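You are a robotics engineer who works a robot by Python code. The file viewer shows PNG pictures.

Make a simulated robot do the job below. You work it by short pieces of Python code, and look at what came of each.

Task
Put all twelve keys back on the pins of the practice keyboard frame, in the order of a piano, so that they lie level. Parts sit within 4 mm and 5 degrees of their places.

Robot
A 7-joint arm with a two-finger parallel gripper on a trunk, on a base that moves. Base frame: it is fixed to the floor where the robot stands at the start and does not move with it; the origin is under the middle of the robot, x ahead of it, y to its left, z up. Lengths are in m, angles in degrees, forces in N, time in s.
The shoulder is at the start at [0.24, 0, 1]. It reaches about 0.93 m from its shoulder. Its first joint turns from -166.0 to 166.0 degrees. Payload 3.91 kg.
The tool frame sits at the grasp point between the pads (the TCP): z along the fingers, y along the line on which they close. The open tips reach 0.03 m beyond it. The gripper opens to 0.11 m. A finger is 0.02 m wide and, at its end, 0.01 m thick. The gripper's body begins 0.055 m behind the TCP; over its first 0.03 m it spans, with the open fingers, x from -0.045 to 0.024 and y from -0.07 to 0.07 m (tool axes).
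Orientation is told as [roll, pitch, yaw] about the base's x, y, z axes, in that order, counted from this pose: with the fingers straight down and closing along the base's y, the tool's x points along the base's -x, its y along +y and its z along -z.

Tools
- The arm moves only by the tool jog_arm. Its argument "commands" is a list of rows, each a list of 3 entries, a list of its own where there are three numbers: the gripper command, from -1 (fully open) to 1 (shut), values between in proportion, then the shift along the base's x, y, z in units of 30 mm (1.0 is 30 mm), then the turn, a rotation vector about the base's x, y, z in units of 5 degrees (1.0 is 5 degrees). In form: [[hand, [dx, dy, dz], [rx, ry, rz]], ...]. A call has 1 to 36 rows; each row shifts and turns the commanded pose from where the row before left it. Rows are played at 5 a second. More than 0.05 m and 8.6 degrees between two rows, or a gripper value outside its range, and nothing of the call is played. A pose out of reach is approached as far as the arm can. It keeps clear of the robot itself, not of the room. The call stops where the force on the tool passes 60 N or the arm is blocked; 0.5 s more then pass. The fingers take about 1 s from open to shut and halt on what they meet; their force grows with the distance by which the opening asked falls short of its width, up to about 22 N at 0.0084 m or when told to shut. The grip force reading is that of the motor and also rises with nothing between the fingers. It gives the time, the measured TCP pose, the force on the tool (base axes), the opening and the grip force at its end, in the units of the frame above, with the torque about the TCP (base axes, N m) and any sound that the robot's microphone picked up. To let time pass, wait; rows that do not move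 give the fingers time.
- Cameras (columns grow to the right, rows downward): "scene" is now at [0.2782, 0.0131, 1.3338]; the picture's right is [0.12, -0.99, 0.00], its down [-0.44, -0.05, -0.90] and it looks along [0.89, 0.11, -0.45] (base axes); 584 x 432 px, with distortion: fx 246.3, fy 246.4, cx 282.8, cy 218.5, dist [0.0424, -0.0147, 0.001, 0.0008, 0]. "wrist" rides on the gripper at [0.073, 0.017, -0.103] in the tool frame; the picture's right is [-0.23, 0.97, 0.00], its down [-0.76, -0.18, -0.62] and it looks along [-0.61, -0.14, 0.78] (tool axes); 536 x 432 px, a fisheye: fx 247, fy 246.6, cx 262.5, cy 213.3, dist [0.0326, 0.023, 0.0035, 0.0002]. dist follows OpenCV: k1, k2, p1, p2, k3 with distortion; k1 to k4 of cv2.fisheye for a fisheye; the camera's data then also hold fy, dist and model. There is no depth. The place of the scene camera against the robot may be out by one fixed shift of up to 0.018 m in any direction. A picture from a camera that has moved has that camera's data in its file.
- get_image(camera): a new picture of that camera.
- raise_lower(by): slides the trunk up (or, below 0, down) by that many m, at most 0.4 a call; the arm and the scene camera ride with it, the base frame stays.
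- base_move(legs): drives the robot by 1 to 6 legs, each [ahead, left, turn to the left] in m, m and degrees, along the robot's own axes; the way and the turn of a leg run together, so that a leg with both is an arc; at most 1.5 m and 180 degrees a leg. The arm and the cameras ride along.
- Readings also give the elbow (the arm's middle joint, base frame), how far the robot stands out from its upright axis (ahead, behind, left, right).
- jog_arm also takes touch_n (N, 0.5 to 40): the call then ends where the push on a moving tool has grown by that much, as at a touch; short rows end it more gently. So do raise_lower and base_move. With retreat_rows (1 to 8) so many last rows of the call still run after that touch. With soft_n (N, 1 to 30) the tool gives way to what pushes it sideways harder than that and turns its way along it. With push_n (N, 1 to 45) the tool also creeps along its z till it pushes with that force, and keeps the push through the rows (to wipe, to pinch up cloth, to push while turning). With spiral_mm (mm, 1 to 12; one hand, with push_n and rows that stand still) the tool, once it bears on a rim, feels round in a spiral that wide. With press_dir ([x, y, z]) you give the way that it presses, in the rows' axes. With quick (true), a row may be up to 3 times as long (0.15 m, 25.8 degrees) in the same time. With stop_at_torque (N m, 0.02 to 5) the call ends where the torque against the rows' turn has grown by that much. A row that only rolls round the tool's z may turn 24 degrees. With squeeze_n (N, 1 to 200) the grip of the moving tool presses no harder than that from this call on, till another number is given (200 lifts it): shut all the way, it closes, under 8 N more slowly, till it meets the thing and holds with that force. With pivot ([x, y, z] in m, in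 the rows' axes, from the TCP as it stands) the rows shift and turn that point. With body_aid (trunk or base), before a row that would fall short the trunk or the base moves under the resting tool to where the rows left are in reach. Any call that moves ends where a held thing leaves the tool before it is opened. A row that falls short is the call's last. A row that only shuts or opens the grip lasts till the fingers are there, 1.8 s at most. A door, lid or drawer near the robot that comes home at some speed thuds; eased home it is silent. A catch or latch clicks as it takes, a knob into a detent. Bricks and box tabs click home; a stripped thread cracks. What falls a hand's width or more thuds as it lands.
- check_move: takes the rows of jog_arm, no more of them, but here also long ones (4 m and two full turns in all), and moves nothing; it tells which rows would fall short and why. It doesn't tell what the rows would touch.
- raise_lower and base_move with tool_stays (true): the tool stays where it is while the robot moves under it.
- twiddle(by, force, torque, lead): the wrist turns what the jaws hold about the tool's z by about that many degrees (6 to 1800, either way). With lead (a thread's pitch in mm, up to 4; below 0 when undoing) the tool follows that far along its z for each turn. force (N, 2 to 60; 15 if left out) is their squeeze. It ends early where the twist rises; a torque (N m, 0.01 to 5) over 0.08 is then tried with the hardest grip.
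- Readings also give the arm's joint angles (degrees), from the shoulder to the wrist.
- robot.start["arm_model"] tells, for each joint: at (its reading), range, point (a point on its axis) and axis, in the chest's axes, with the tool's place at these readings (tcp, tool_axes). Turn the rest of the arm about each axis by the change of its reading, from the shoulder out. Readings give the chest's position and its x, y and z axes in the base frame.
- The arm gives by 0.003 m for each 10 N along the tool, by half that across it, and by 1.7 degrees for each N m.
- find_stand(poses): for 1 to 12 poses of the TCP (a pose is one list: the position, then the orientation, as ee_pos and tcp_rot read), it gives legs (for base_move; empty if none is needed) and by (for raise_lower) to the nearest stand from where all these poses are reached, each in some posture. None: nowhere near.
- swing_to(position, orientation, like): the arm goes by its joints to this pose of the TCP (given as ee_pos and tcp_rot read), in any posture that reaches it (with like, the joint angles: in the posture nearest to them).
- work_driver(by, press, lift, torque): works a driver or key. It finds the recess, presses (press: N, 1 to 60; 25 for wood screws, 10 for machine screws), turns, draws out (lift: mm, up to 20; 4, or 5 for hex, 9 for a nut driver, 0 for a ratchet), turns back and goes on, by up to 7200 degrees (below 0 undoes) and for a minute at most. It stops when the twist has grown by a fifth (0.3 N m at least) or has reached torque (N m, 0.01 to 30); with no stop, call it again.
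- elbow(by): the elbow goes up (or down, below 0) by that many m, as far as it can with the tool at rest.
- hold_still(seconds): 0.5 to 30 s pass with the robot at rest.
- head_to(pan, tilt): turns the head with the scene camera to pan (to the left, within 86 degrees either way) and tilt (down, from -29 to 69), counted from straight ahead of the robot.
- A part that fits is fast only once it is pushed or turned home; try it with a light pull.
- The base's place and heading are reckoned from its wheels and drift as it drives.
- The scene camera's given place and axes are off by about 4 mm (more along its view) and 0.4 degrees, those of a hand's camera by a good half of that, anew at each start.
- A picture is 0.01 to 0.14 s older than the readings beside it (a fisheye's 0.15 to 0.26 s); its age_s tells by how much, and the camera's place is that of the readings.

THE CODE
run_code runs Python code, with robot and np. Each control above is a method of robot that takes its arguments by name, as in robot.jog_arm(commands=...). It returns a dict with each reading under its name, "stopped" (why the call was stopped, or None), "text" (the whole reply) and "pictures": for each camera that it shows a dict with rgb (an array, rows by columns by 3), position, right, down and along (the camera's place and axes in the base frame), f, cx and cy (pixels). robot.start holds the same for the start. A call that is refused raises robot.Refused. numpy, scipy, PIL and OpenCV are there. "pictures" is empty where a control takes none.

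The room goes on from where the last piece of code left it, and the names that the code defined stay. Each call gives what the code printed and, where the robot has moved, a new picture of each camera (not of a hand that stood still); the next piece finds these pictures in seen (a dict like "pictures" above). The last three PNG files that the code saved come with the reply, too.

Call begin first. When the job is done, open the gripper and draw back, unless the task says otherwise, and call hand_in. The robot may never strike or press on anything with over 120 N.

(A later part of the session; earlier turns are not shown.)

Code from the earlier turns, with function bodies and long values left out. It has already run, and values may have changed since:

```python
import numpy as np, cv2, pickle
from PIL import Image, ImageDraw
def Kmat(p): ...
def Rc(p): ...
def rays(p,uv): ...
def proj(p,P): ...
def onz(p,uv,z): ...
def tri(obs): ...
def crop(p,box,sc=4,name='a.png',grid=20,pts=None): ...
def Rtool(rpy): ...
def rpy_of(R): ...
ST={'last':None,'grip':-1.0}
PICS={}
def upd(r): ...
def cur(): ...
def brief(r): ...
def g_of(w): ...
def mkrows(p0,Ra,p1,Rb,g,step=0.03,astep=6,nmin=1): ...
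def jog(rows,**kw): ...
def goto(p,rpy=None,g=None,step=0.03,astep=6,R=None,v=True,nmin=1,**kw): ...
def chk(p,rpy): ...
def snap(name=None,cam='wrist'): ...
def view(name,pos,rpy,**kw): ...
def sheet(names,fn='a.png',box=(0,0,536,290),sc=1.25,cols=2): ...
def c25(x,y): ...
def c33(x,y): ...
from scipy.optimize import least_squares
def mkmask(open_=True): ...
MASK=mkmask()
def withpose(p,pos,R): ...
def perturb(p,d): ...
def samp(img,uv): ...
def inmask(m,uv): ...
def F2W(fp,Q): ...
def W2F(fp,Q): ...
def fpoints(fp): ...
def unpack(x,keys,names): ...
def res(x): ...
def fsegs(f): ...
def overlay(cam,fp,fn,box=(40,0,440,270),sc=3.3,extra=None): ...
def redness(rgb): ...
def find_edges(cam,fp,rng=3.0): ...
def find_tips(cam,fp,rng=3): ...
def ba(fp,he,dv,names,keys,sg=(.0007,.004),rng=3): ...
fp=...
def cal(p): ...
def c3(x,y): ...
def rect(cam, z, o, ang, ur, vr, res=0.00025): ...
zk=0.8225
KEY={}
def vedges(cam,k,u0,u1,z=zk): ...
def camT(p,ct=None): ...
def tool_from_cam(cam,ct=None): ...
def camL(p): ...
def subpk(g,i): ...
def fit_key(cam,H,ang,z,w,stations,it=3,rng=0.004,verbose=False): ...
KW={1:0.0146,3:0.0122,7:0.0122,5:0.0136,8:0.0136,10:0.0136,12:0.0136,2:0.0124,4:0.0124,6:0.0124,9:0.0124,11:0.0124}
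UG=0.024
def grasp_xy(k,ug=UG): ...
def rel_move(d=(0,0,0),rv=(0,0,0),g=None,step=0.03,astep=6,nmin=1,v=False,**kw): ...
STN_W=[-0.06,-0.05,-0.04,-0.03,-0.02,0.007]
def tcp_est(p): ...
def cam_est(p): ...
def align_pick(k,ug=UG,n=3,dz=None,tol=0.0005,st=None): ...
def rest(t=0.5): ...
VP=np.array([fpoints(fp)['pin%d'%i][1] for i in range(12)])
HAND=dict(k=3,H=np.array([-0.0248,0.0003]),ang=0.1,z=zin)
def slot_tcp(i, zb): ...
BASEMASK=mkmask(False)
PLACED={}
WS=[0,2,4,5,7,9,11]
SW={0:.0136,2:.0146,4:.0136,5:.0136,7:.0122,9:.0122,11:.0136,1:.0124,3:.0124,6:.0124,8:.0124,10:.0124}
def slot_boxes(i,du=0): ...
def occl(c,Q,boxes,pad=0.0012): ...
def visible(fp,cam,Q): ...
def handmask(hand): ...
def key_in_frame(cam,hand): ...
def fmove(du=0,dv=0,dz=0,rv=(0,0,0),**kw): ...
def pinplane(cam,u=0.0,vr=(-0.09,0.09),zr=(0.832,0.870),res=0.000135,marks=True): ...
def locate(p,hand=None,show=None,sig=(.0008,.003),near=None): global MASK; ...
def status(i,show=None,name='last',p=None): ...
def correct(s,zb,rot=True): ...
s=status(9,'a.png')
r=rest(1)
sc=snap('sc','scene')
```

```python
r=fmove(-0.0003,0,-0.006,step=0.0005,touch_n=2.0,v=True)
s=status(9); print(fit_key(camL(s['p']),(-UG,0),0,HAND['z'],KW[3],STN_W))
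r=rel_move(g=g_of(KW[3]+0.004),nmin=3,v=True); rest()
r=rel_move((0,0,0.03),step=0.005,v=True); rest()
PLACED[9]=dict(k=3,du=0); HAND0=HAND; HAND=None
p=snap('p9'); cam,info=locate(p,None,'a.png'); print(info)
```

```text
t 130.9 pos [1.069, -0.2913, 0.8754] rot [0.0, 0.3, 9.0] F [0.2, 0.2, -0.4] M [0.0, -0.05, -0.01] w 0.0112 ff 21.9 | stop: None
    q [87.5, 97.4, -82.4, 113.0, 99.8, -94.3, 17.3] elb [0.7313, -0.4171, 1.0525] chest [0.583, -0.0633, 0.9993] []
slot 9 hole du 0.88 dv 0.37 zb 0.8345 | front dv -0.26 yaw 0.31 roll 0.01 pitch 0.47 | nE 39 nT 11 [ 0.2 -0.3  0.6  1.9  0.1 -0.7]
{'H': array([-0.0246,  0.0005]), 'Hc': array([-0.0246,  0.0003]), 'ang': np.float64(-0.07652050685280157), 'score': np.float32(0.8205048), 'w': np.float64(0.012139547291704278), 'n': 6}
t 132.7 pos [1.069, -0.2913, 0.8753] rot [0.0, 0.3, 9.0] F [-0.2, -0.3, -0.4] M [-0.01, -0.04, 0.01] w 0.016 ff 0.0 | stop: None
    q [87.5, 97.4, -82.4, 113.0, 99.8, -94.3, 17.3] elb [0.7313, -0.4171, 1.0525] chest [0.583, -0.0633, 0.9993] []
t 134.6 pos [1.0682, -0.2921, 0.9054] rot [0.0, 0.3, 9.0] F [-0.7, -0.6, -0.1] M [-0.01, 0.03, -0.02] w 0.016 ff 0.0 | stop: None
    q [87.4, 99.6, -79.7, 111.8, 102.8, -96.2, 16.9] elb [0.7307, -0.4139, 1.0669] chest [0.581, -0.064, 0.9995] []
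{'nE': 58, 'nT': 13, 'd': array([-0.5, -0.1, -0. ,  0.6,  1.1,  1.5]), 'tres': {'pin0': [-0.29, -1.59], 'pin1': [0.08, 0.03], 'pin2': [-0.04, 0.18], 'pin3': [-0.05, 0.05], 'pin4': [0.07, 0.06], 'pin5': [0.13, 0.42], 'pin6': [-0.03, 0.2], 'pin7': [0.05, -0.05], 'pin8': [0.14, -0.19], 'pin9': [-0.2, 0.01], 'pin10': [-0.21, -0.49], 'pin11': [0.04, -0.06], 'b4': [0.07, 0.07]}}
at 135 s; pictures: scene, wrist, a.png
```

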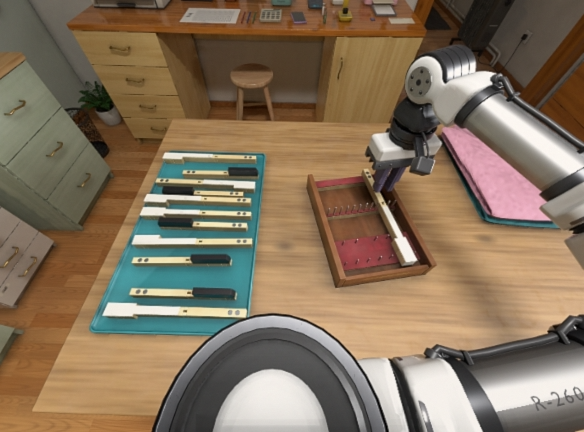

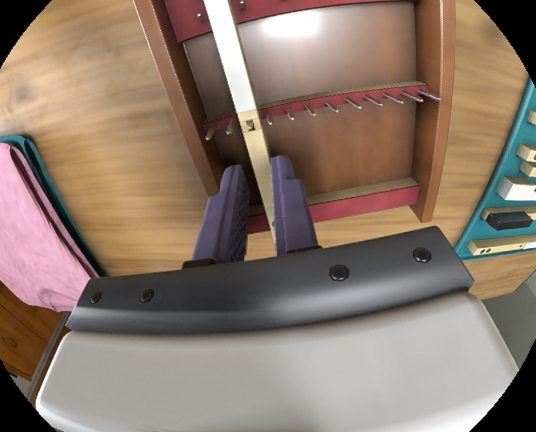

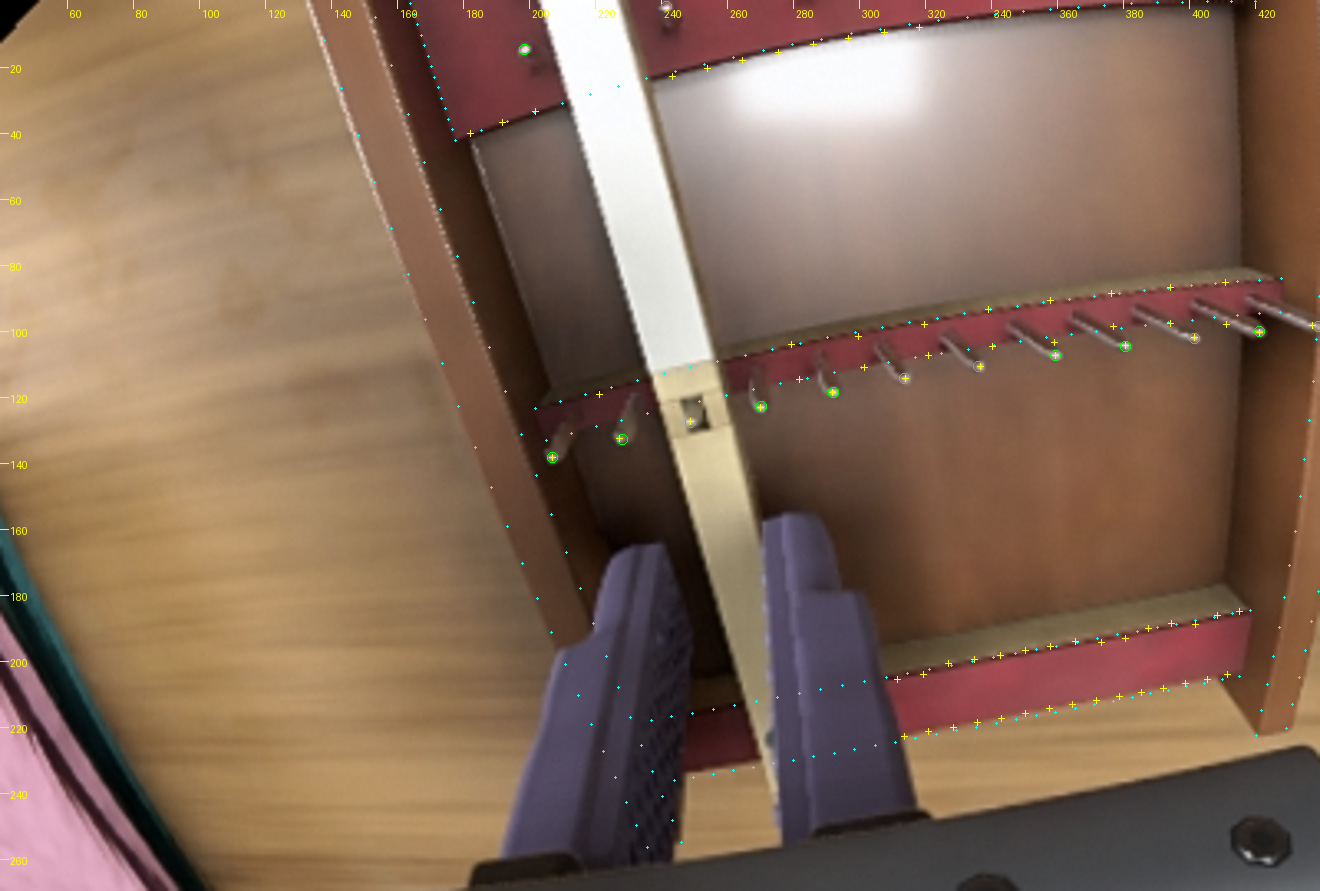

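```python
r=rel_move((0,0,0.02),step=0.01); r=rel_move(g=-1,nmin=5)
view('a0',[1.00,-0.26,0.93],[0,0,9]); view('a1',[1.10,-0.25,0.93],[0,0,9]); view('a2',[1.02,-0.25,0.92],[0,0,-80])
def locate_open(p,show=None):
    global BASEMASK
    b=BASEMASK; BASEMASK=mkmask(True)
    try: return locate(p,None,show)
    finally: BASEMASK=b
CA={}
for n,f in zip(['a0','a1','a2'],'abc'):
    CA[n],info=locate_open(PICS[n]); print(info['nE'],info['nT'],info['d']); crop(PICS[n],(40,0,440,270),3.3,f+'.png')
```

```text
a0 [0.9997, -0.2602, 0.9288] [-0.4, 0.1, 9.0] [95.9, 100.7, -72.6, 124.7, 108.6, -98.0, 22.6] [0.6786, -0.4172, 1.0732]
a1 [1.0996, -0.2519, 0.9304] [0.2, -0.3, 9.0] [80.3, 102.4, -78.0, 108.8, 105.7, -96.7, 21.7] [0.7793, -0.405, 1.0835]
a2 [1.0208, -0.2495, 0.9205] [0.1, 0.0, -80.1] [93.8, 108.5, -78.7, 123.1, 111.5, -88.9, 111.0] [0.6932, -0.4048, 1.1174]
81 19 [ 0.6  0.1 -0.1  2.   1.9  0.8]
52 11 [0.5 0.1 0.4 1.2 0.  1.5]
78 19 [-0.9 -0.7 -0.3 -0.  -1.3  1.2]
at 145 s; pictures: scene, wrist, a.png, b.png, c.png
```

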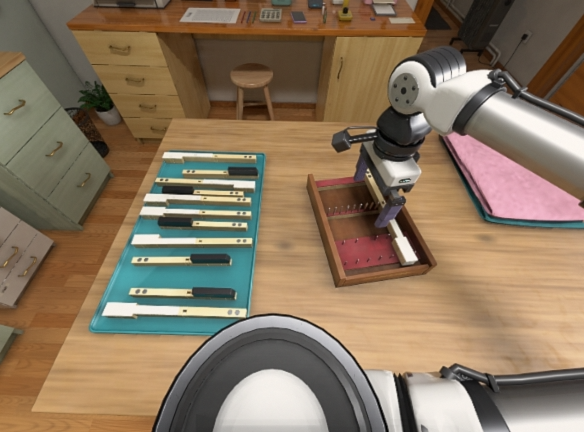

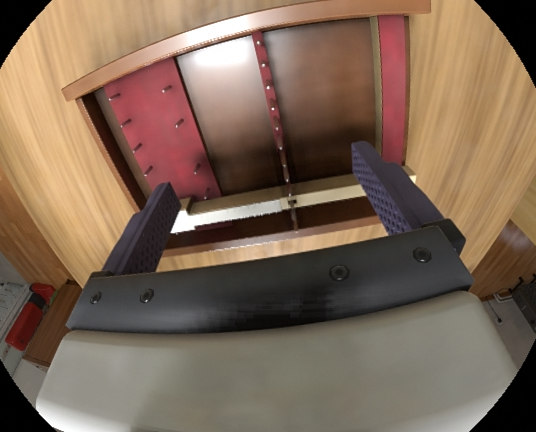

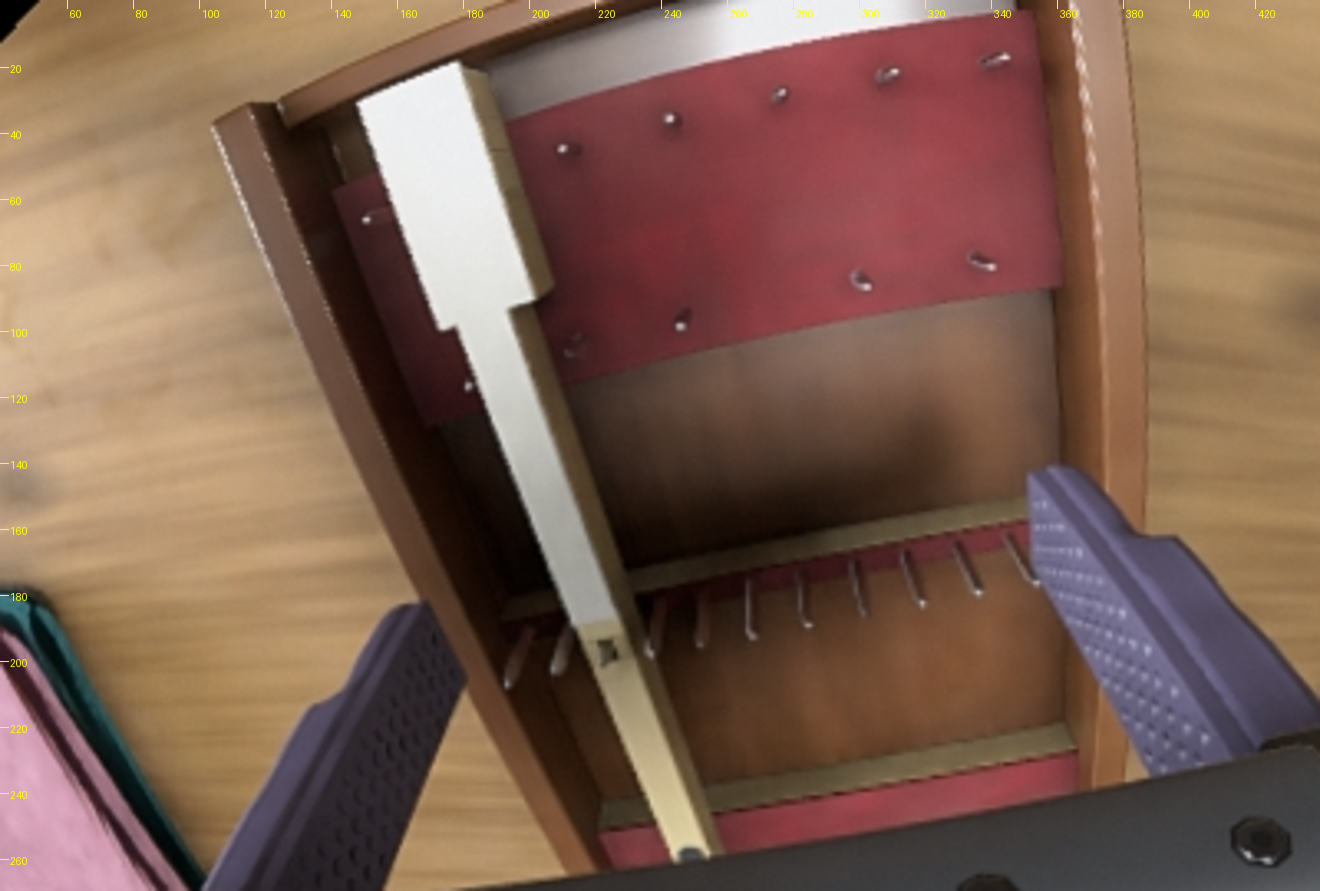

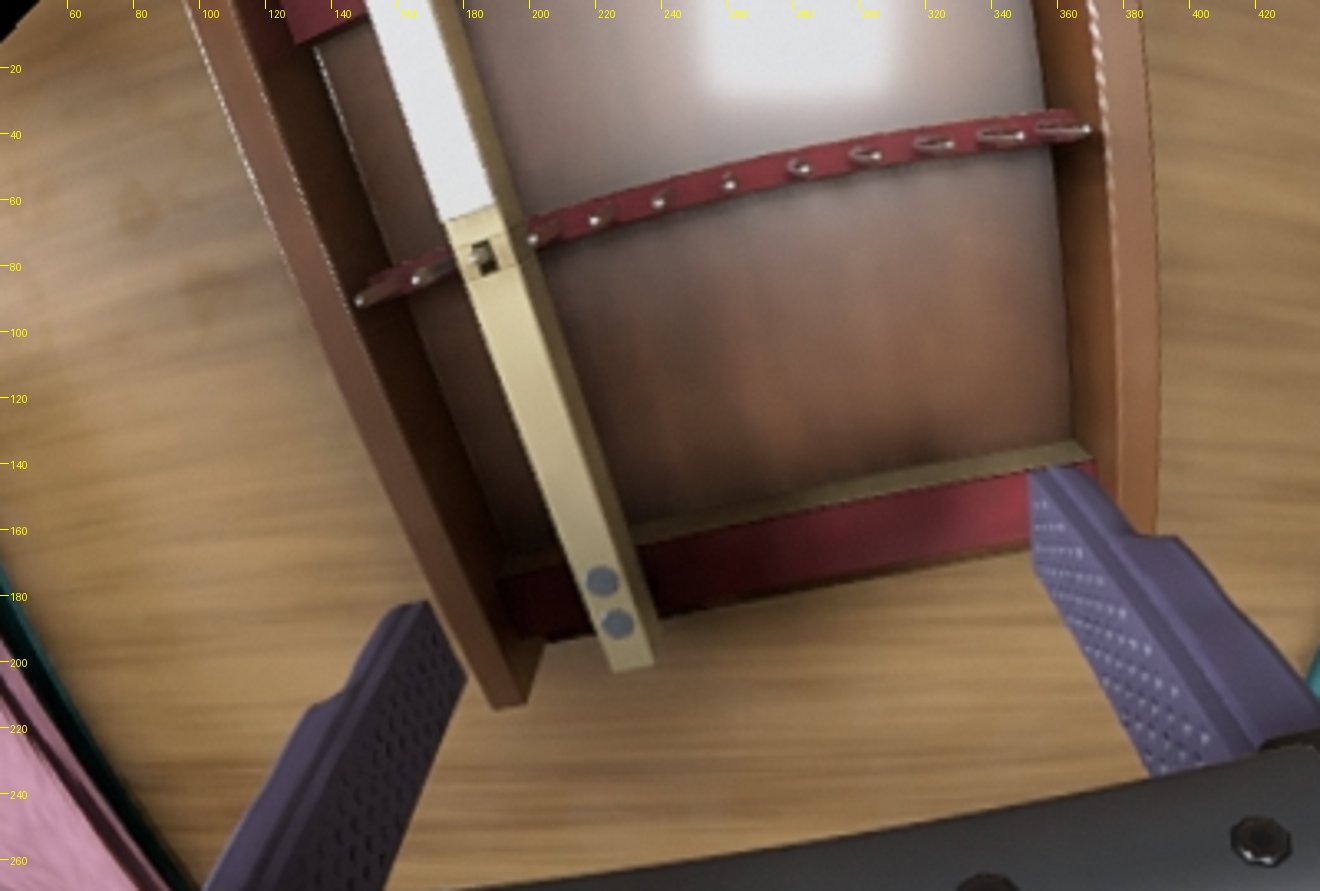

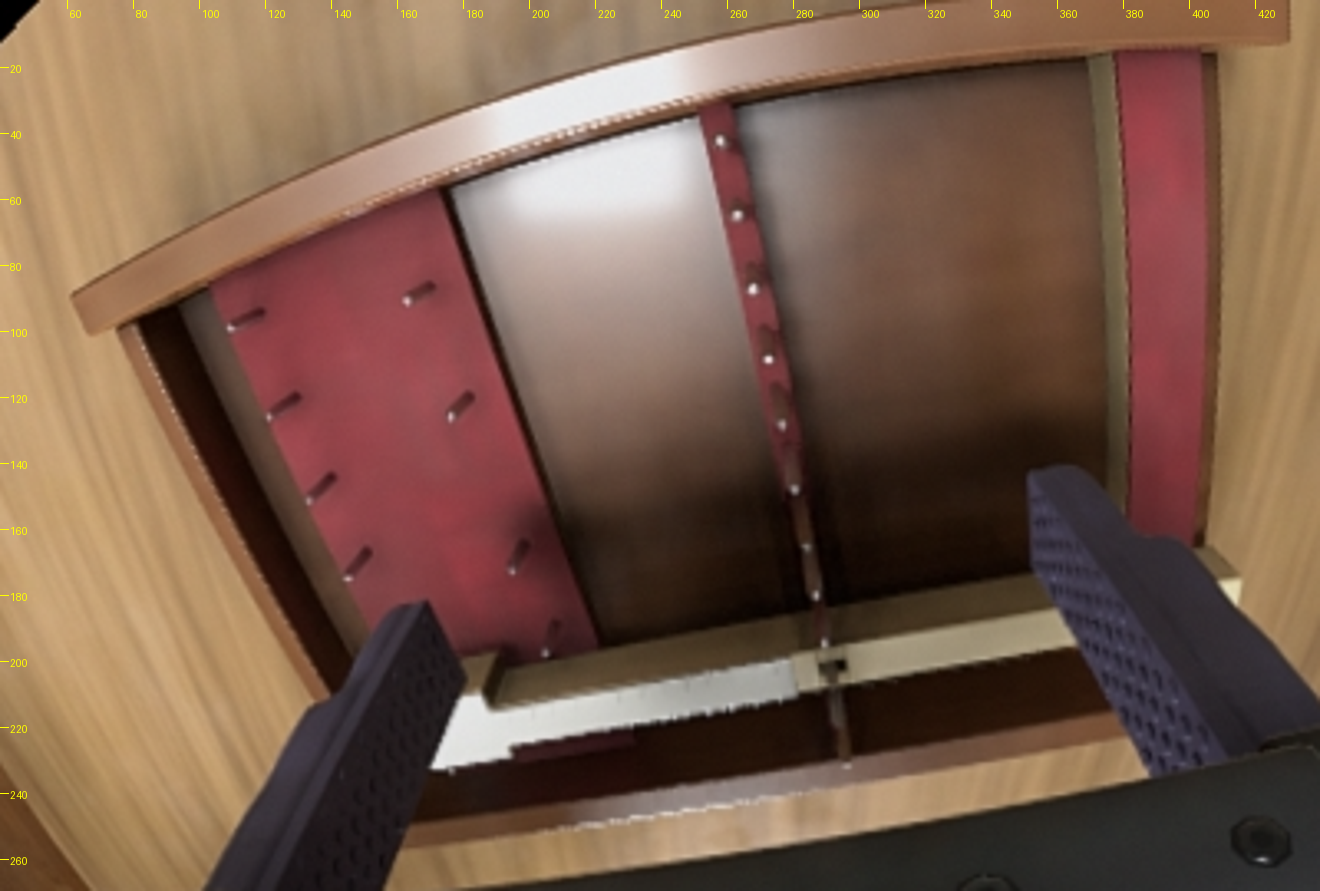

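```python
def trf(o):
    X_,e=tri([(CA[n],c33(x,y)) for n,x,y in o]); print(W2F(fp,X_)[0],np.array(e).ravel())
trf([('a0',511,309),('a2',494,710)])   # shoulder inner left top
trf([('a0',457,326),('a2',510,746)])   # shoulder inner right
trf([('a0',553,285),('a2',501,651)])   # shoulder outer bottom
trf([('a0',536,301),('a2',484,694)])   # shoulder outer top
trf([('a0',614,620),('a1',496,206),('a2',792,657)])   # white boundary left
trf([('a0',579,628),('a1',446,221),('a2',799,692)])
trf([('a1',653,664),('a2',1241,578)])   # rear top left
trf([('a1',659,620),('a2',1207,546)])   # rear bottom left
trf([('a0',691,855),('a1',603,581)])   # lead
for z in (0.853,0.855,0.857):
    print(z,W2F(fp,onz(CA['a0'],[c33(357,103),c33(459,61)],z)).ravel())
print(VP[9],-2*fp['wp'])
```

```text
[-0.0881 -0.0415  0.8557] [-0.2  0.2 -0.2 -0.2]
[-0.0883 -0.054   0.8563] [-0.2  0.2 -0.1 -0.1]
[-0.0885 -0.0361  0.836 ] [-0.1  0.1 -0.1 -0.1]
[-0.0883 -0.0356  0.8563] [-0.2  0.2 -0.1 -0.1]
[-0.0086 -0.0423  0.8561] [ 0.8 -0.5 -0.5  0.4  0.1  0.4]
[-0.0089 -0.0523  0.8572] [-0.1 -0.2  0.5  0.3 -0.2  0.3]
[ 0.112  -0.0436  0.8519] [ 0.   0.2 -0.2 -0. ]
[ 0.1092 -0.0422  0.8359] [ 0.1  0.7 -0.7 -0.1]
[ 0.082  -0.0473  0.8559] [ 0.  -0.  -0.1  0. ]
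0.853 [-0.1407 -0.0593  0.853  -0.1407 -0.0362  0.853 ]
0.855 [-0.1403 -0.0585  0.855  -0.1403 -0.0356  0.855 ]
0.857 [-0.1399 -0.0576  0.857  -0.1399 -0.0351  0.857 ]
-0.04831256365887431 -0.04687280053679003
at 145 s; pictures: none, as the robot has not moved
```

```python
ZT=0.856; PLACED[9]['du']=0.001
def safe_goto(p,rpy,**kw):
    t=chk(p,rpy)
    if 'every row' not in t: raise RuntimeError(t)
    r=goto(p,rpy,v=False,**kw)
    if r['stopped']: brief(r); raise RuntimeError('stopped')
    return rest()
def inhand(p,verbose=False):
    k=HAND['k']; st=STN_W if KEY[k]['t']=='W' else [-0.007,0.007,0.011]
    f=fit_key(camL(p),HAND['H'],0,HAND['z'],KW[k],st,verbose=verbose)
    print('  inhand H',(f['H']*1e3).round(2),'Hc',(f['Hc']*1e3).round(2),'ang %.2f score %.2f w %.2f'%(f['ang'],f['score'],f['w']*1e3))
    return f
def pick(k,depth=0.008,ug=UG,margin=0.007,zhi=0.93,approach=True):
    global HAND
    HAND=None
    if approach:
        safe_goto([*grasp_xy(k,ug),zhi],[0,0,KEY[k]['ang']],g=g_of(KW[k]+margin))
    safe_goto([*grasp_xy(k,ug),0.872],[0,0,KEY[k]['ang']],step=0.015,g=g_of(KW[k]+margin))
    p,t=align_pick(k,ug,n=4,dz=0.860,tol=0.0007)
    rest(); p=snap('last'); t,R=tcp_est(p)
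    r=rel_move((0,0,zk+0.03-depth-t[2]),step=0.003,touch_n=3)
    if r['stopped']: raise RuntimeError('touch on the way down')
    rest(); p=snap('pre'); t,R=tcp_est(p); print('at depth %.1f'%((zk+0.03-t[2])*1e3),rpy_of(R).round(2))
    z1=t[2]
    r=rel_move(g=1.0,nmin=3); r=rest(); p=snap('h0'); t,R=tcp_est(p)
    HAND=dict(k=k,H=np.array([-ug,0.0003]),ang=0.0,z=zk-(t[2]+z1)/2,pitch=rpy_of(R)[1]); print('width',r['gripper_width'],r['finger_force'],'zin %.4f'%HAND['z'])
    f=inhand(p); HAND['H']=np.array([f['H'][0],0.0003])
    rel_move((0,0,0.02),step=0.005); r=rel_move((0,0,0.07),step=0.015); r=rest(); brief(r)
    p=snap('h2'); f=inhand(p)
    return p
r=rel_move((0,0,0.02))
p=pick(7); crop(p,(150,0,400,270),3)
```

```text
align 7 d [ -0.83  -0.78 -11.  ] rv [-0.2   0.12 -0.24] score 0.89 w 12.11 z 0.871
align 7 d [ 0.13 -0.36 -0.24] rv [-0.19  0.15  0.26] score 0.86 w 12.05 z 0.8602
at depth 7.9 [  0.12   0.14 -92.41]
width 0.0113 21.5 zin -0.0221
  inhand H [-23.83   0.27] Hc [-23.83   0.32] ang 0.27 score 0.72 w 11.89
t 160.1 pos [1.0426, 0.0859, 0.9352] rot [0.1, 0.2, -92.5] F [0.4, 0.3, 0.2] M [-0.02, 0.01, -0.01] w 0.0113 ff 22.5 | stop: None
    q [43.0, 113.2, -79.3, 121.5, 115.1, -86.4, 172.2] elb [0.9471, -0.2628, 1.149] chest [0.5832, -0.0643, 0.9991] []
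  inhand H [-23.75   0.31] Hc [-23.75   0.45] ang 0.37 score 0.88 w 11.83
at 160 s; pictures: scene, wrist, a.png
```

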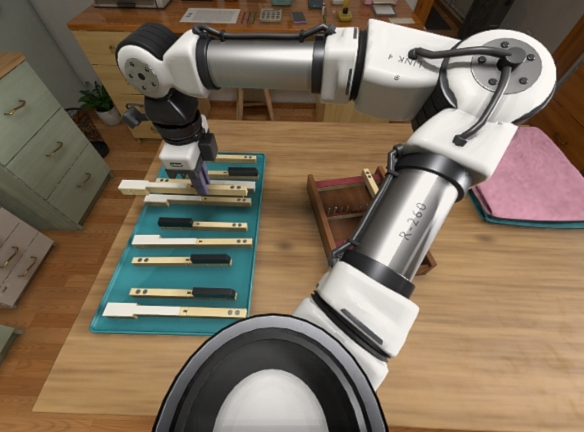

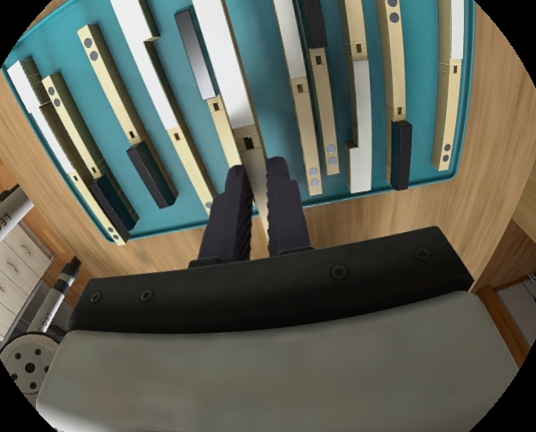

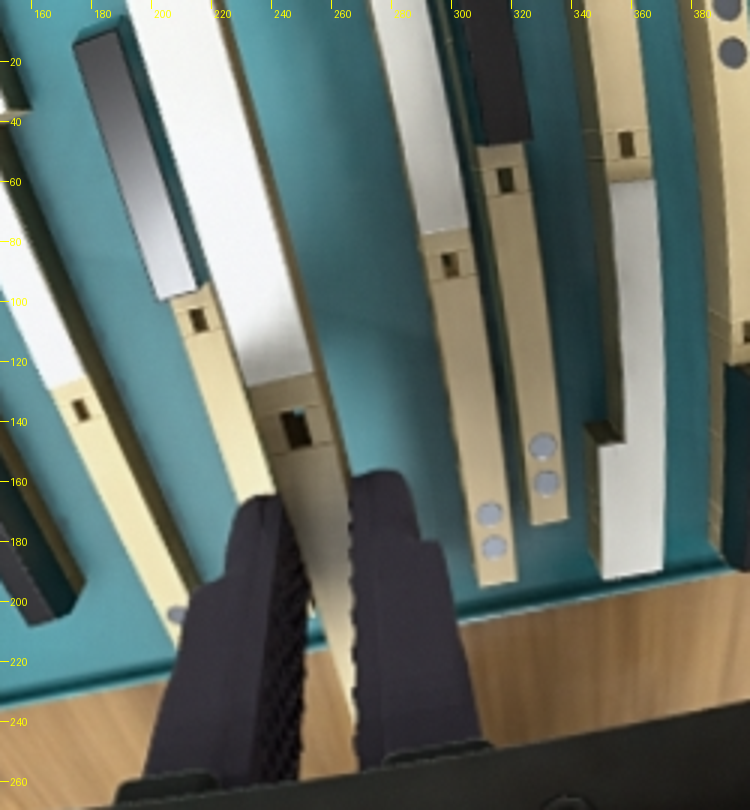

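```python
def carry(i,zb=0.893):
    tg=slot_tcp(i,zb); safe_goto(tg,[0,0,fp['yaw']],step=0.025,astep=5)
    safe_goto(slot_tcp(i,0.880),[0,0,fp['yaw']],step=0.01)
    p=snap('last'); f=inhand(p); 
    if abs(f['H'][0]-HAND['H'][0])>0.0008 or abs(f['ang'])>0.5: raise RuntimeError('key moved in hand')
    HAND['H']=np.array([f['H'][0],0.0003]); return p
def frows(d,rv,n):
    a=np.radians(fp['yaw']); Rz=np.array([[np.cos(a),-np.sin(a),0],[np.sin(a),np.cos(a),0],[0,0,1]])
    d=Rz@np.array(d,float); rv=Rz@np.array(rv,float)
    return [[ST['grip'],list(map(float,d/n/0.03)),list(map(float,rv/n/5))]]*n
def align_slot(i,zb=0.8665,n=6,dv0=0.0,yaw0=0.0,du0=0.0,pitch0=0.0,tolv=0.00025,toly=0.15):
    s=status(i); ok=False
    for it in range(n):
        gain=1.0 if it<1 else 0.75
        rv=np.array([-s['roll'],pitch0-s['pitch'],yaw0-s['yaw']]); rv=np.where(abs(rv)>np.array([0.3,0.35,0.08]),rv,0)*gain
        arm=np.r_[HAND['H'],HAND['z']-0.02]; shift=np.cross(np.radians(rv),arm)
        d=np.array([(du0-s['hole'][0])*gain,(dv0-s['dv'])*gain,zb-s['hole'][2]])-shift
        w=1.0 if rv[2]!=0 else 0
        up=max(0,d[2]+0.006)
        rows=frows([d[0],d[1],up],rv+[0,0,w],2)+frows([0,0,d[2]-up],[0,0,-w],3)
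        r=jog(rows)
        if r['stopped']: brief(r); raise RuntimeError('stopped')
        s=status(i)
        if abs(s['dv']-dv0)<tolv and abs(s['yaw']-yaw0)<toly and abs(s['hole'][0]-du0)<0.0008 and abs(s['pitch']-pitch0)<0.6: ok=True;break
    print('aligned',ok,{k:v for k,v in s['info']['tres'].items() if k[:3]=='pin' and abs(int(k[3:])-i)<3})
    return s
carry(7); s=align_slot(7)
overlay(s['cam'],fp,'a.png')
```

```text
inhand H [-24.05   0.39] Hc [-24.05   0.29] ang 0.03 score 0.93 w 12.12
slot 7 hole du -1.24 dv 1.01 zb 0.8803 | front dv 1.18 yaw -0.08 roll 0.06 pitch -0.11 | nE 53 nT 12 [-0.3 -0.7 -0.8  1.3  0.6 -0.3]
slot 7 hole du 0.16 dv -0.28 zb 0.8667 | front dv -0.19 yaw -0.04 roll 0.13 pitch -0.17 | nE 49 nT 11 [ 0.3 -1.  -0.7  1.3  1.9  0.1]
slot 7 hole du -0.04 dv 0.36 zb 0.8662 | front dv 0.51 yaw -0.07 roll 0.13 pitch -0.17 | nE 48 nT 11 [ 0.4 -1.  -0.5  1.3  1.5  0.5]
slot 7 hole du -0.89 dv 0.50 zb 0.8664 | front dv 0.62 yaw -0.06 roll -0.02 pitch -0.08 | nE 51 nT 12 [-0.4 -0.1 -0.3  0.9 -0.6 -0.4]
slot 7 hole du 0.55 dv 0.04 zb 0.8662 | front dv 0.13 yaw -0.04 roll 0.04 pitch -0.19 | nE 47 nT 11 [ 0.1 -0.1 -0.3 -0.1  1.2  0.5]
aligned True {'pin5': [0.12, 0.28], 'pin6': [0.02, -0.19], 'pin9': [-0.55, -0.68]}
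at 174 s; pictures: scene, wrist, a.png
```

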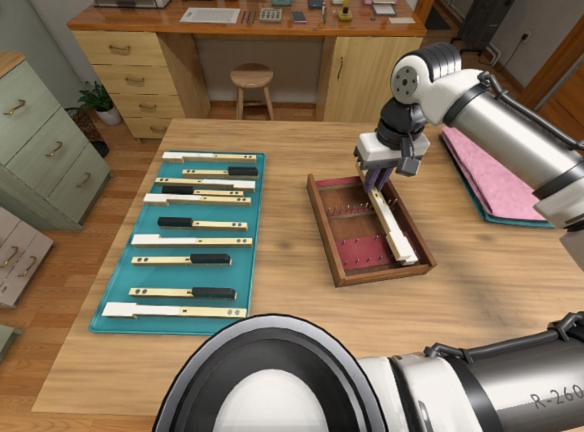

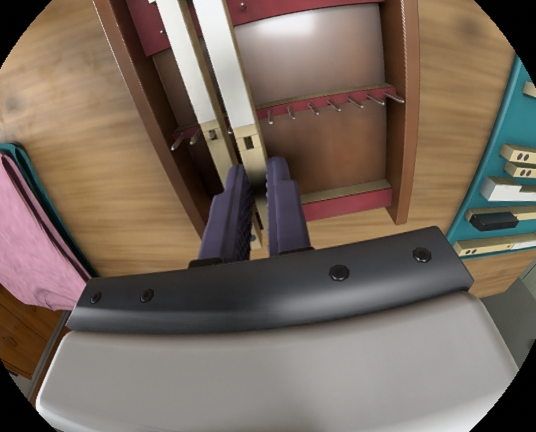

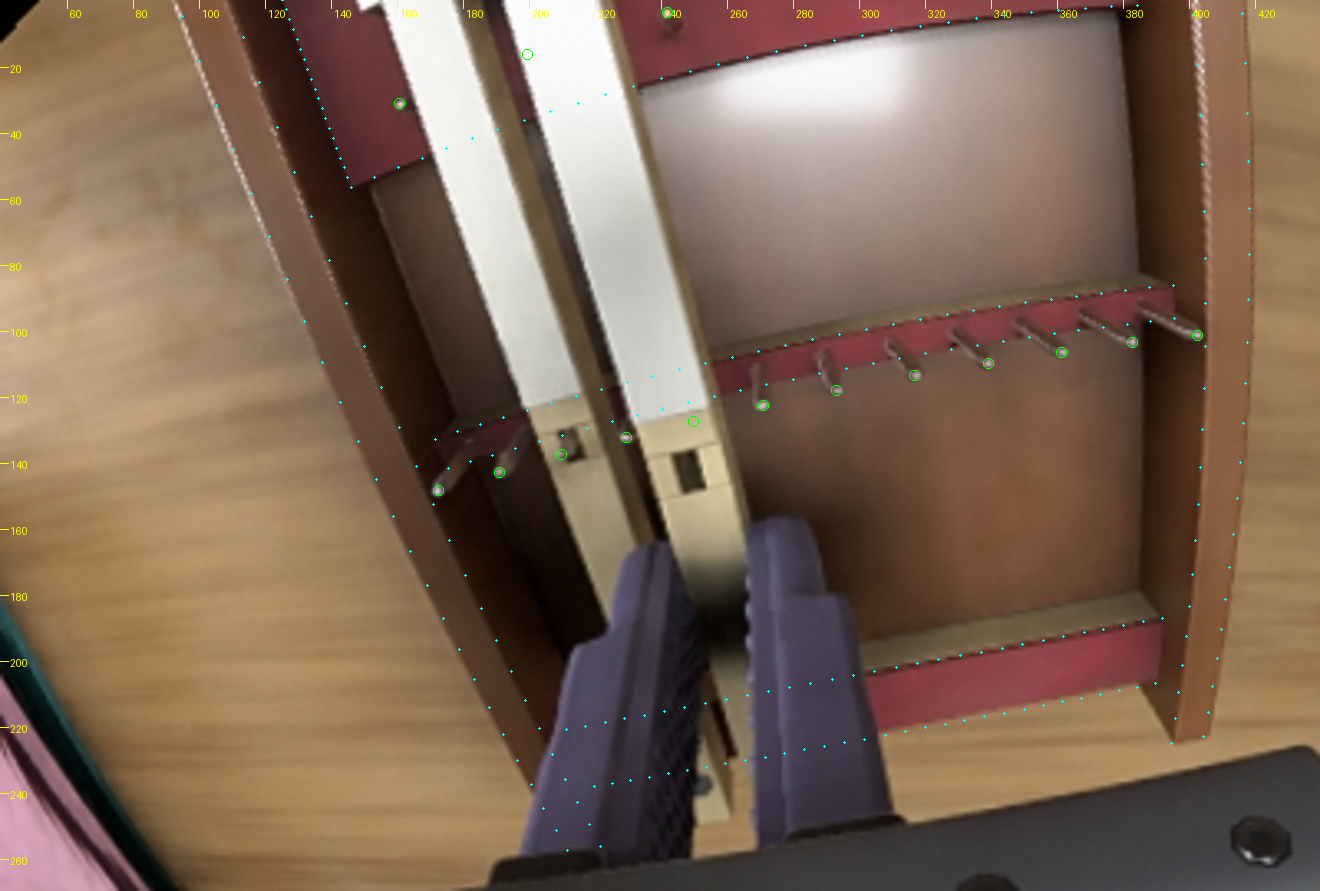

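```python
def down(i,s,zb,touch=2.5,du0=0,dv0=0,gain=0.5):
    r=fmove((du0-s['hole'][0])*gain,(dv0-s['dv'])*gain,zb-s['hole'][2],step=0.001,touch_n=touch)
    s=status(i); f=inhand(s['p']); print('  F',ST['last']['contact_force'],'M',ST['last']['moment'])
    s['stopped']=r['stopped']; s['f']=f
    return s
def moved(s): return bool(s['stopped']) or abs(s['f']['H'][0]-HAND['H'][0])>0.0007 or abs(s['f']['ang'])>0.35 or abs(s['f']['w']-KW[HAND['k']])>0.0003
for zb in (0.859,0.851,0.841):
    s=down(7,s,zb)
    if moved(s): print('CHECK'); break
overlay(s['cam'],fp,'a.png'); sc=snap('sc','scene'); crop(sc,(300,150,450,300),6,'b.png')
```

```text
slot 7 hole du 0.53 dv -0.36 zb 0.8591 | front dv -0.18 yaw -0.09 roll -0.01 pitch -0.16 | nE 48 nT 11 [-0.  -0.6 -0.   0.4  0.4  0.3]
  inhand H [-24.05   0.41] Hc [-24.05   0.31] ang -0.03 score 0.93 w 12.12
  F [0.0, -0.7, -0.5] M [0.01, -0.01, -0.01]
slot 7 hole du 0.35 dv -0.09 zb 0.8507 | front dv 0.02 yaw -0.06 roll 0.05 pitch -0.15 | nE 48 nT 12 [-0.3 -0.6  0.6  1.  -0.4  0.4]
  inhand H [-23.93   0.4 ] Hc [-23.93   0.32] ang -0.03 score 0.92 w 12.09
  F [1.1, -0.8, -0.2] M [0.02, -0.05, 0.0]
slot 7 hole du 0.51 dv -0.19 zb 0.8411 | front dv -0.04 yaw -0.07 roll 0.06 pitch -0.05 | nE 33 nT 13 [-0.7 -0.2  0.6  2.7 -0.3  0.9]
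  inhand H [-24.05   0.37] Hc [-24.05   0.34] ang -0.03 score 0.91 w 12.10
  F [0.2, 0.0, -1.2] M [-0.03, 0.0, -0.01]
at 182 s; pictures: scene, wrist, a.png, b.png
```

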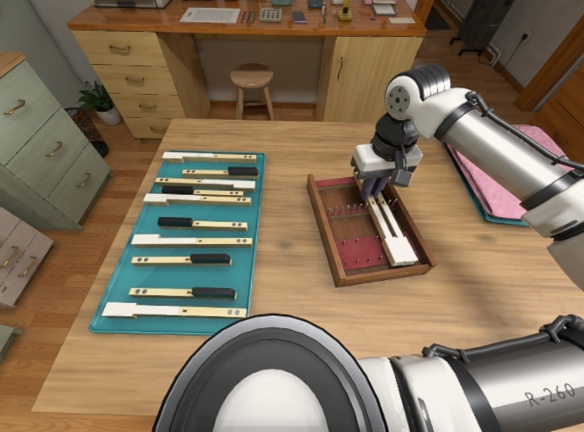

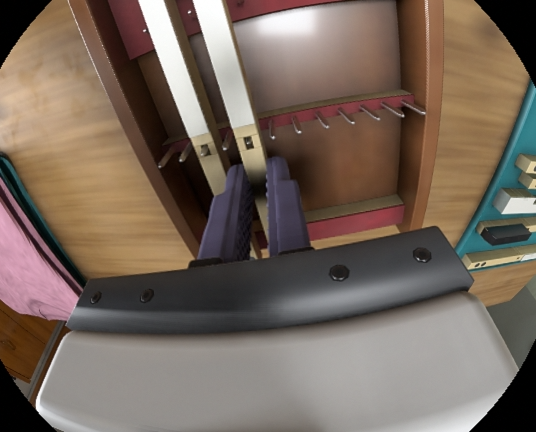

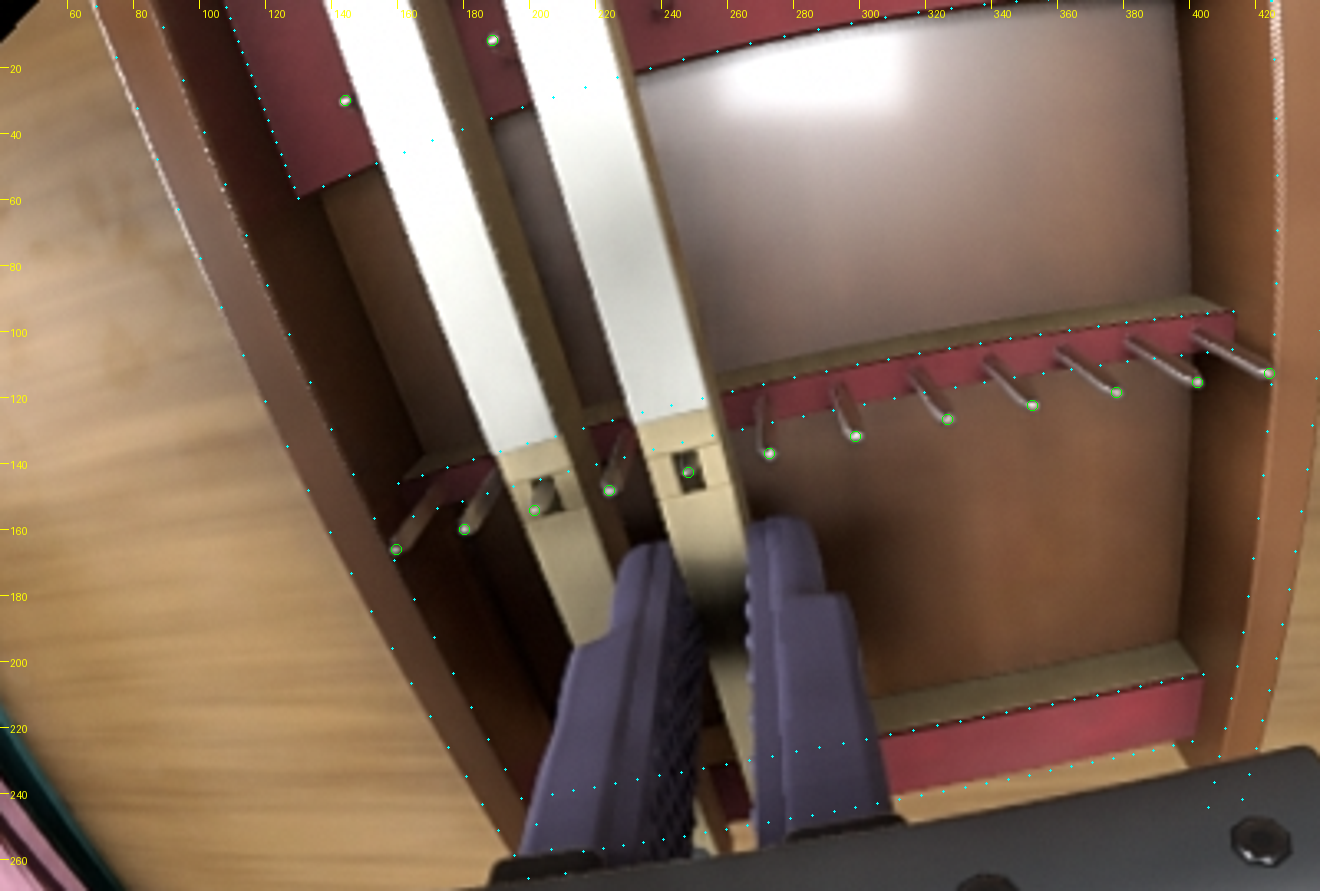

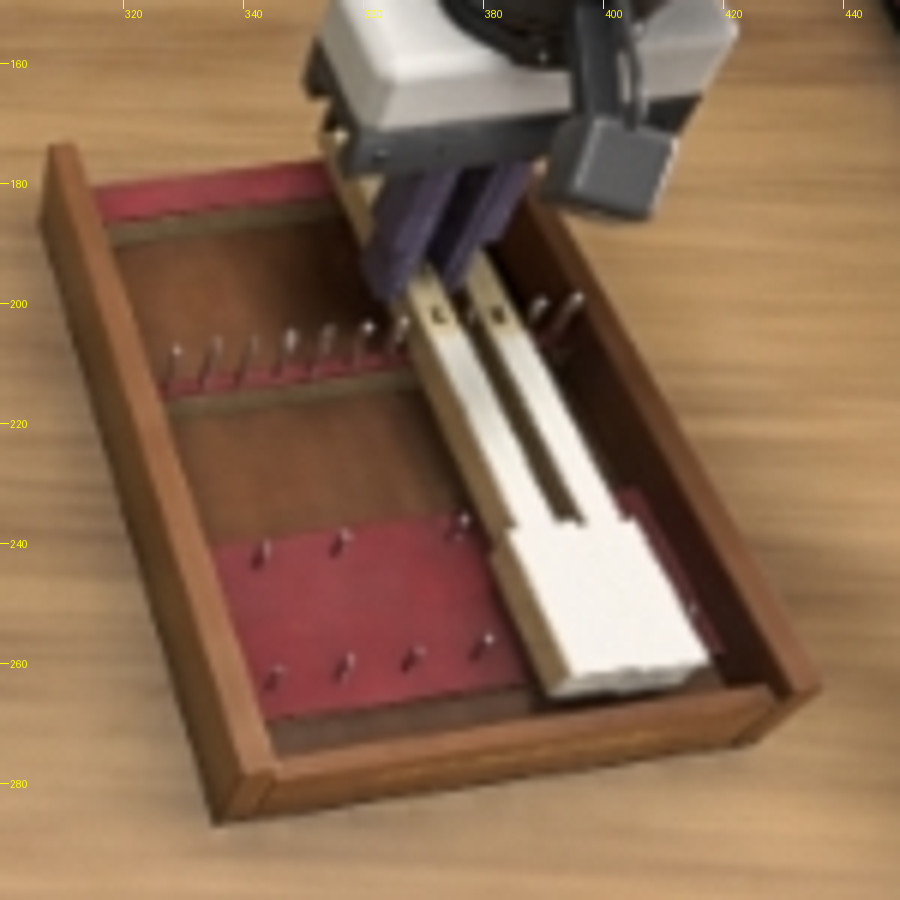

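```python
def release(i,up=0.06,extra=0.0035):
    global HAND
    k=HAND['k']
    r=rel_move(g=g_of(KW[k]+extra),nmin=3); rest(); p0=snap('rel%d'%i)
    r=rel_move((0,0,0.015),step=0.003); r=rel_move((0,0,0.015),step=0.008); rest()
    PLACED[i]=dict(k=k,du=0); HAND=None
    p=snap('p%d'%i); cam,info=locate(p,None,near=i)
    rel_move((0,0,up-0.03),step=0.015); rest()
    return p,cam
def key_report(cam,i):
    st=[-0.06,-0.05,-0.04,-0.03,-0.02] if i in WS else []
    H0=F2W(fp,[0,VP[i],ZT])[0]
    im=rect(cam,ZT,H0,fp['yaw'],(-0.085,0.115),(-0.03,0.03),0.00015)
    im=Image.fromarray(im); d=ImageDraw.Draw(im)
    for j in range(12):
        for sg in (-1,1):
            y=(0.03-(VP[j]-VP[i]+sg*SW[j]/2))/0.00015
            for u in np.arange(-0.08,0.115,0.02): x=(u+0.085)/0.00015; d.line([x-4,y,x+4,y],fill=(0,200,0) if j!=i else (255,0,0))
    for u in (-0.01,-0.0035,0.0035): x=(u+0.085)/0.00015; d.line([x,190,x,210],fill=(255,0,0))
    return im
s=down(7,s,0.8355,touch=2.0)
p,cam=release(7); key_report(cam,7).save('a.png')
p=pick(12); crop(p,(150,0,400,270),3,'b.png')
```

```text
slot 7 hole du 0.68 dv -0.33 zb 0.8356 | front dv -0.14 yaw -0.09 roll -0.05 pitch -0.07 | nE 34 nT 13 [ 0.6 -0.  -0.2  1.2 -0.6 -0.5]
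  inhand H [-24.01   0.35] Hc [-24.01   0.34] ang -0.03 score 0.76 w 12.10
  F [0.1, 0.7, 0.2] M [0.0, 0.0, -0.01]
align 12 d [  0.34  -2.01 -11.45] rv [ 0.21 -0.14  0.24] score 0.91 w 13.47 z 0.8714
align 12 d [ 0.34  0.25 -0.4 ] rv [-0.32 -0.16  0.22] score 0.89 w 13.51 z 0.8604
at depth 7.5 [ -0.16   0.33 -92.4 ]
width 0.0126 22.5 zin -0.0225
  inhand H [-25.02   0.16] Hc [-25.02   0.14] ang 0.17 score 0.81 w 13.57
t 204.7 pos [1.2334, 0.0837, 0.9334] rot [-0.2, 0.3, -92.4] F [1.0, 0.3, -0.3] M [-0.01, 0.03, -0.02] w 0.0126 ff 22.0 | stop: None
    q [27.8, 108.9, -91.0, 82.9, 109.2, -91.2, 147.5] elb [0.9997, -0.192, 1.1185] chest [0.5841, -0.0653, 1.0037] []
  inhand H [-24.84   0.12] Hc [-24.84   0.02] ang -0.03 score 0.83 w 13.56
at 205 s; pictures: scene, wrist, a.png, b.png
```

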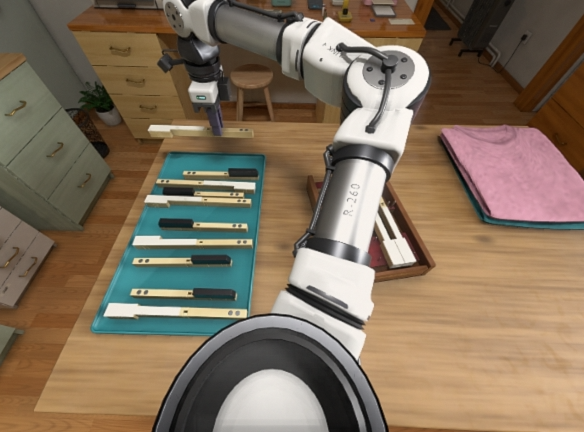

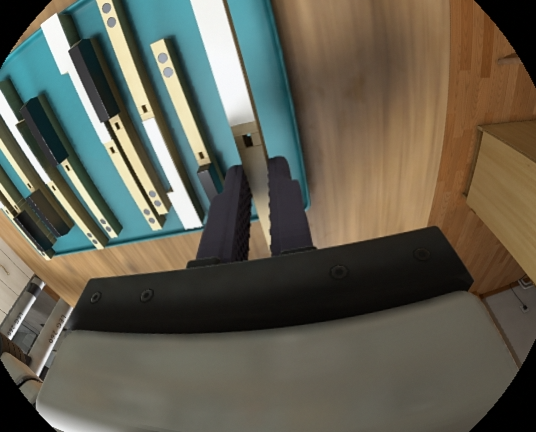

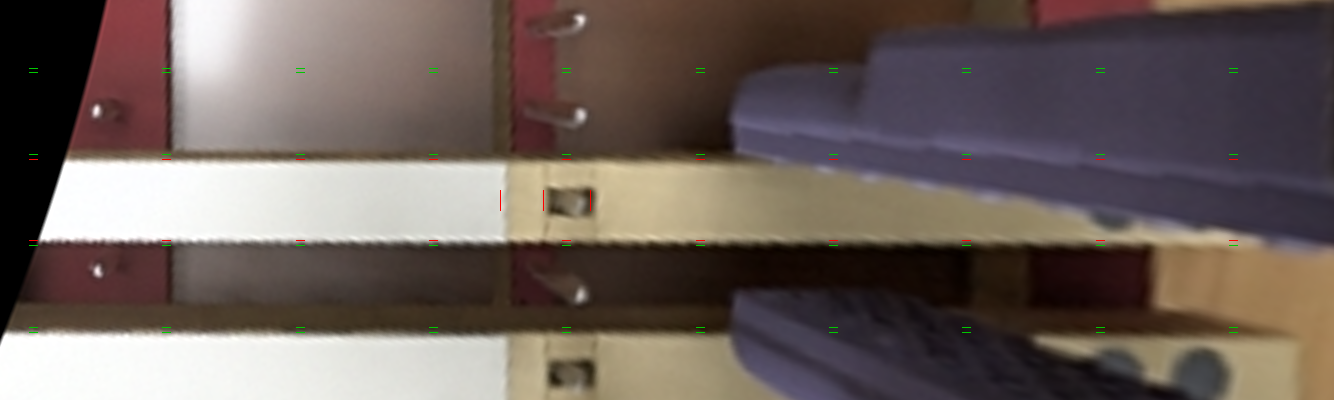

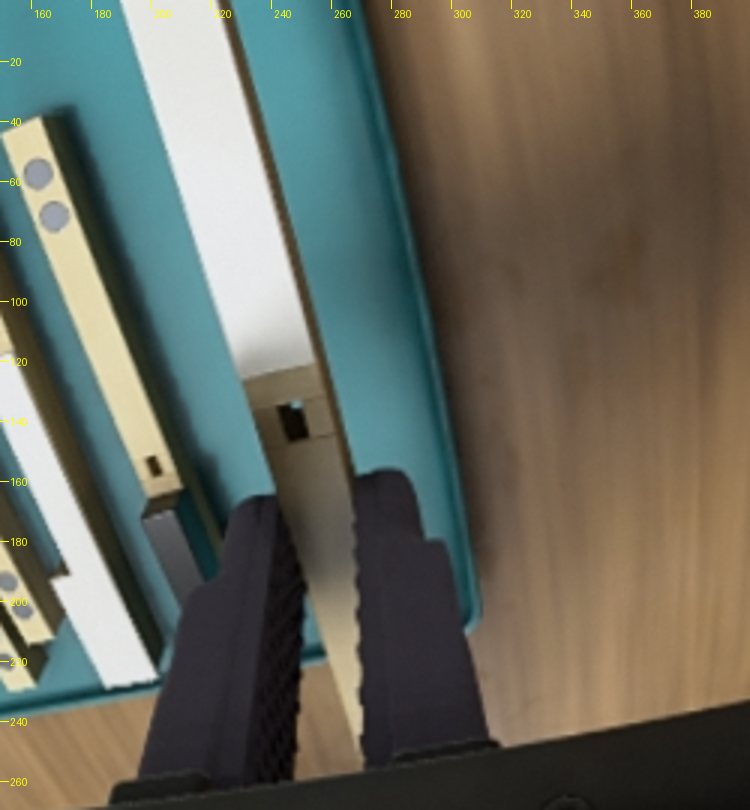

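```python
def carry(i,zb=0.893):
    tg=slot_tcp(i,zb); safe_goto(tg,[0,0,fp['yaw']],step=0.025,astep=5)
    safe_goto(slot_tcp(i,0.880),[0,0,fp['yaw']],step=0.01)
    p=snap('last'); f=inhand(p); 
    if abs(f['H'][0]-HAND['H'][0])>0.0008 or abs(f['ang'])>0.6: raise RuntimeError('key moved in hand')
    y=(f['H'][1]+f['Hc'][1])/2
    HAND['z']+=float(np.clip(0.6*(0.00033-y)*121/18.7,-0.0015,0.0015)); f=inhand(p); print('  zin',round(HAND['z'],4))
    HAND['H']=np.array([f['H'][0],(f['H'][1]+f['Hc'][1])/2]); return p
def lower(i,s,zs,**kw):
    for zb in zs:
        s=down(i,s,zb,**kw)
        if moved(s): print('CHECK'); s['bad']=True; return s
    s['bad']=False; return s
carry(5); s=align_slot(5,yaw0=-0.05,du0=-0.0002)
s=lower(5,s,(0.859,0.851,0.841),du0=-0.0002)
overlay(s['cam'],fp,'a.png'); sc=snap('sc','scene'); crop(sc,(300,150,450,300),6,'b.png')
```

```text
inhand H [-25.26   0.19] Hc [-25.26   0.09] ang -0.01 score 0.93 w 13.66
  inhand H [-25.53   0.31] Hc [-25.54   0.2 ] ang -0.01 score 0.94 w 13.58
  zin -0.0218
slot 5 hole du -1.21 dv 1.09 zb 0.8806 | front dv 1.53 yaw -0.21 roll -0.08 pitch -0.14 | nE 41 nT 11 [-0.5 -0.6  0.5  1.2 -0.1  0.3]
slot 5 hole du 0.02 dv -0.63 zb 0.8661 | front dv -1.28 yaw 0.31 roll 0.05 pitch -0.18 | nE 39 nT 11 [ 0.5 -0.2  0.2  0.7  2.1  0.1]
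slot 5 hole du 0.17 dv -0.17 zb 0.8665 | front dv -0.22 yaw 0.02 roll 0.01 pitch -0.24 | nE 38 nT 11 [0.1 0.1 0.1 0.3 1.1 0.4]
aligned True {'pin3': [0.09, 0.14], 'pin4': [-0.02, 0.16], 'pin7': [-0.06, -0.49]}
slot 5 hole du -0.19 dv -0.19 zb 0.8592 | front dv -0.22 yaw 0.02 roll 0.04 pitch -0.20 | nE 37 nT 11 [ 0.2 -0.8  0.3  1.2  2.2  1.5]
  inhand H [-25.53   0.32] Hc [-25.53   0.2 ] ang -0.06 score 0.93 w 13.62
  F [-0.1, -0.5, -1.7] M [-0.01, 0.0, 0.02]
slot 5 hole du -0.15 dv -0.25 zb 0.8513 | front dv -0.30 yaw 0.02 roll 0.02 pitch -0.11 | nE 37 nT 12 [-0.3 -0.7 -0.7  2.2  0.8  0.4]
  inhand H [-25.53   0.33] Hc [-25.53   0.21] ang -0.06 score 0.93 w 13.59
  F [0.1, -0.2, -0.9] M [0.0, 0.0, 0.01]
slot 5 hole du 0.37 dv -0.21 zb 0.8411 | front dv -0.34 yaw 0.07 roll 0.01 pitch -0.01 | nE 30 nT 12 [ 0.1 -0.6  0.   4.4  0.6  0.1]
  inhand H [-25.53   0.29] Hc [-25.53   0.23] ang -0.06 score 0.88 w 13.60
  F [1.0, -0.5, 0.1] M [0.04, 0.01, -0.02]
at 224 s; pictures: scene, wrist, a.png, b.png
```

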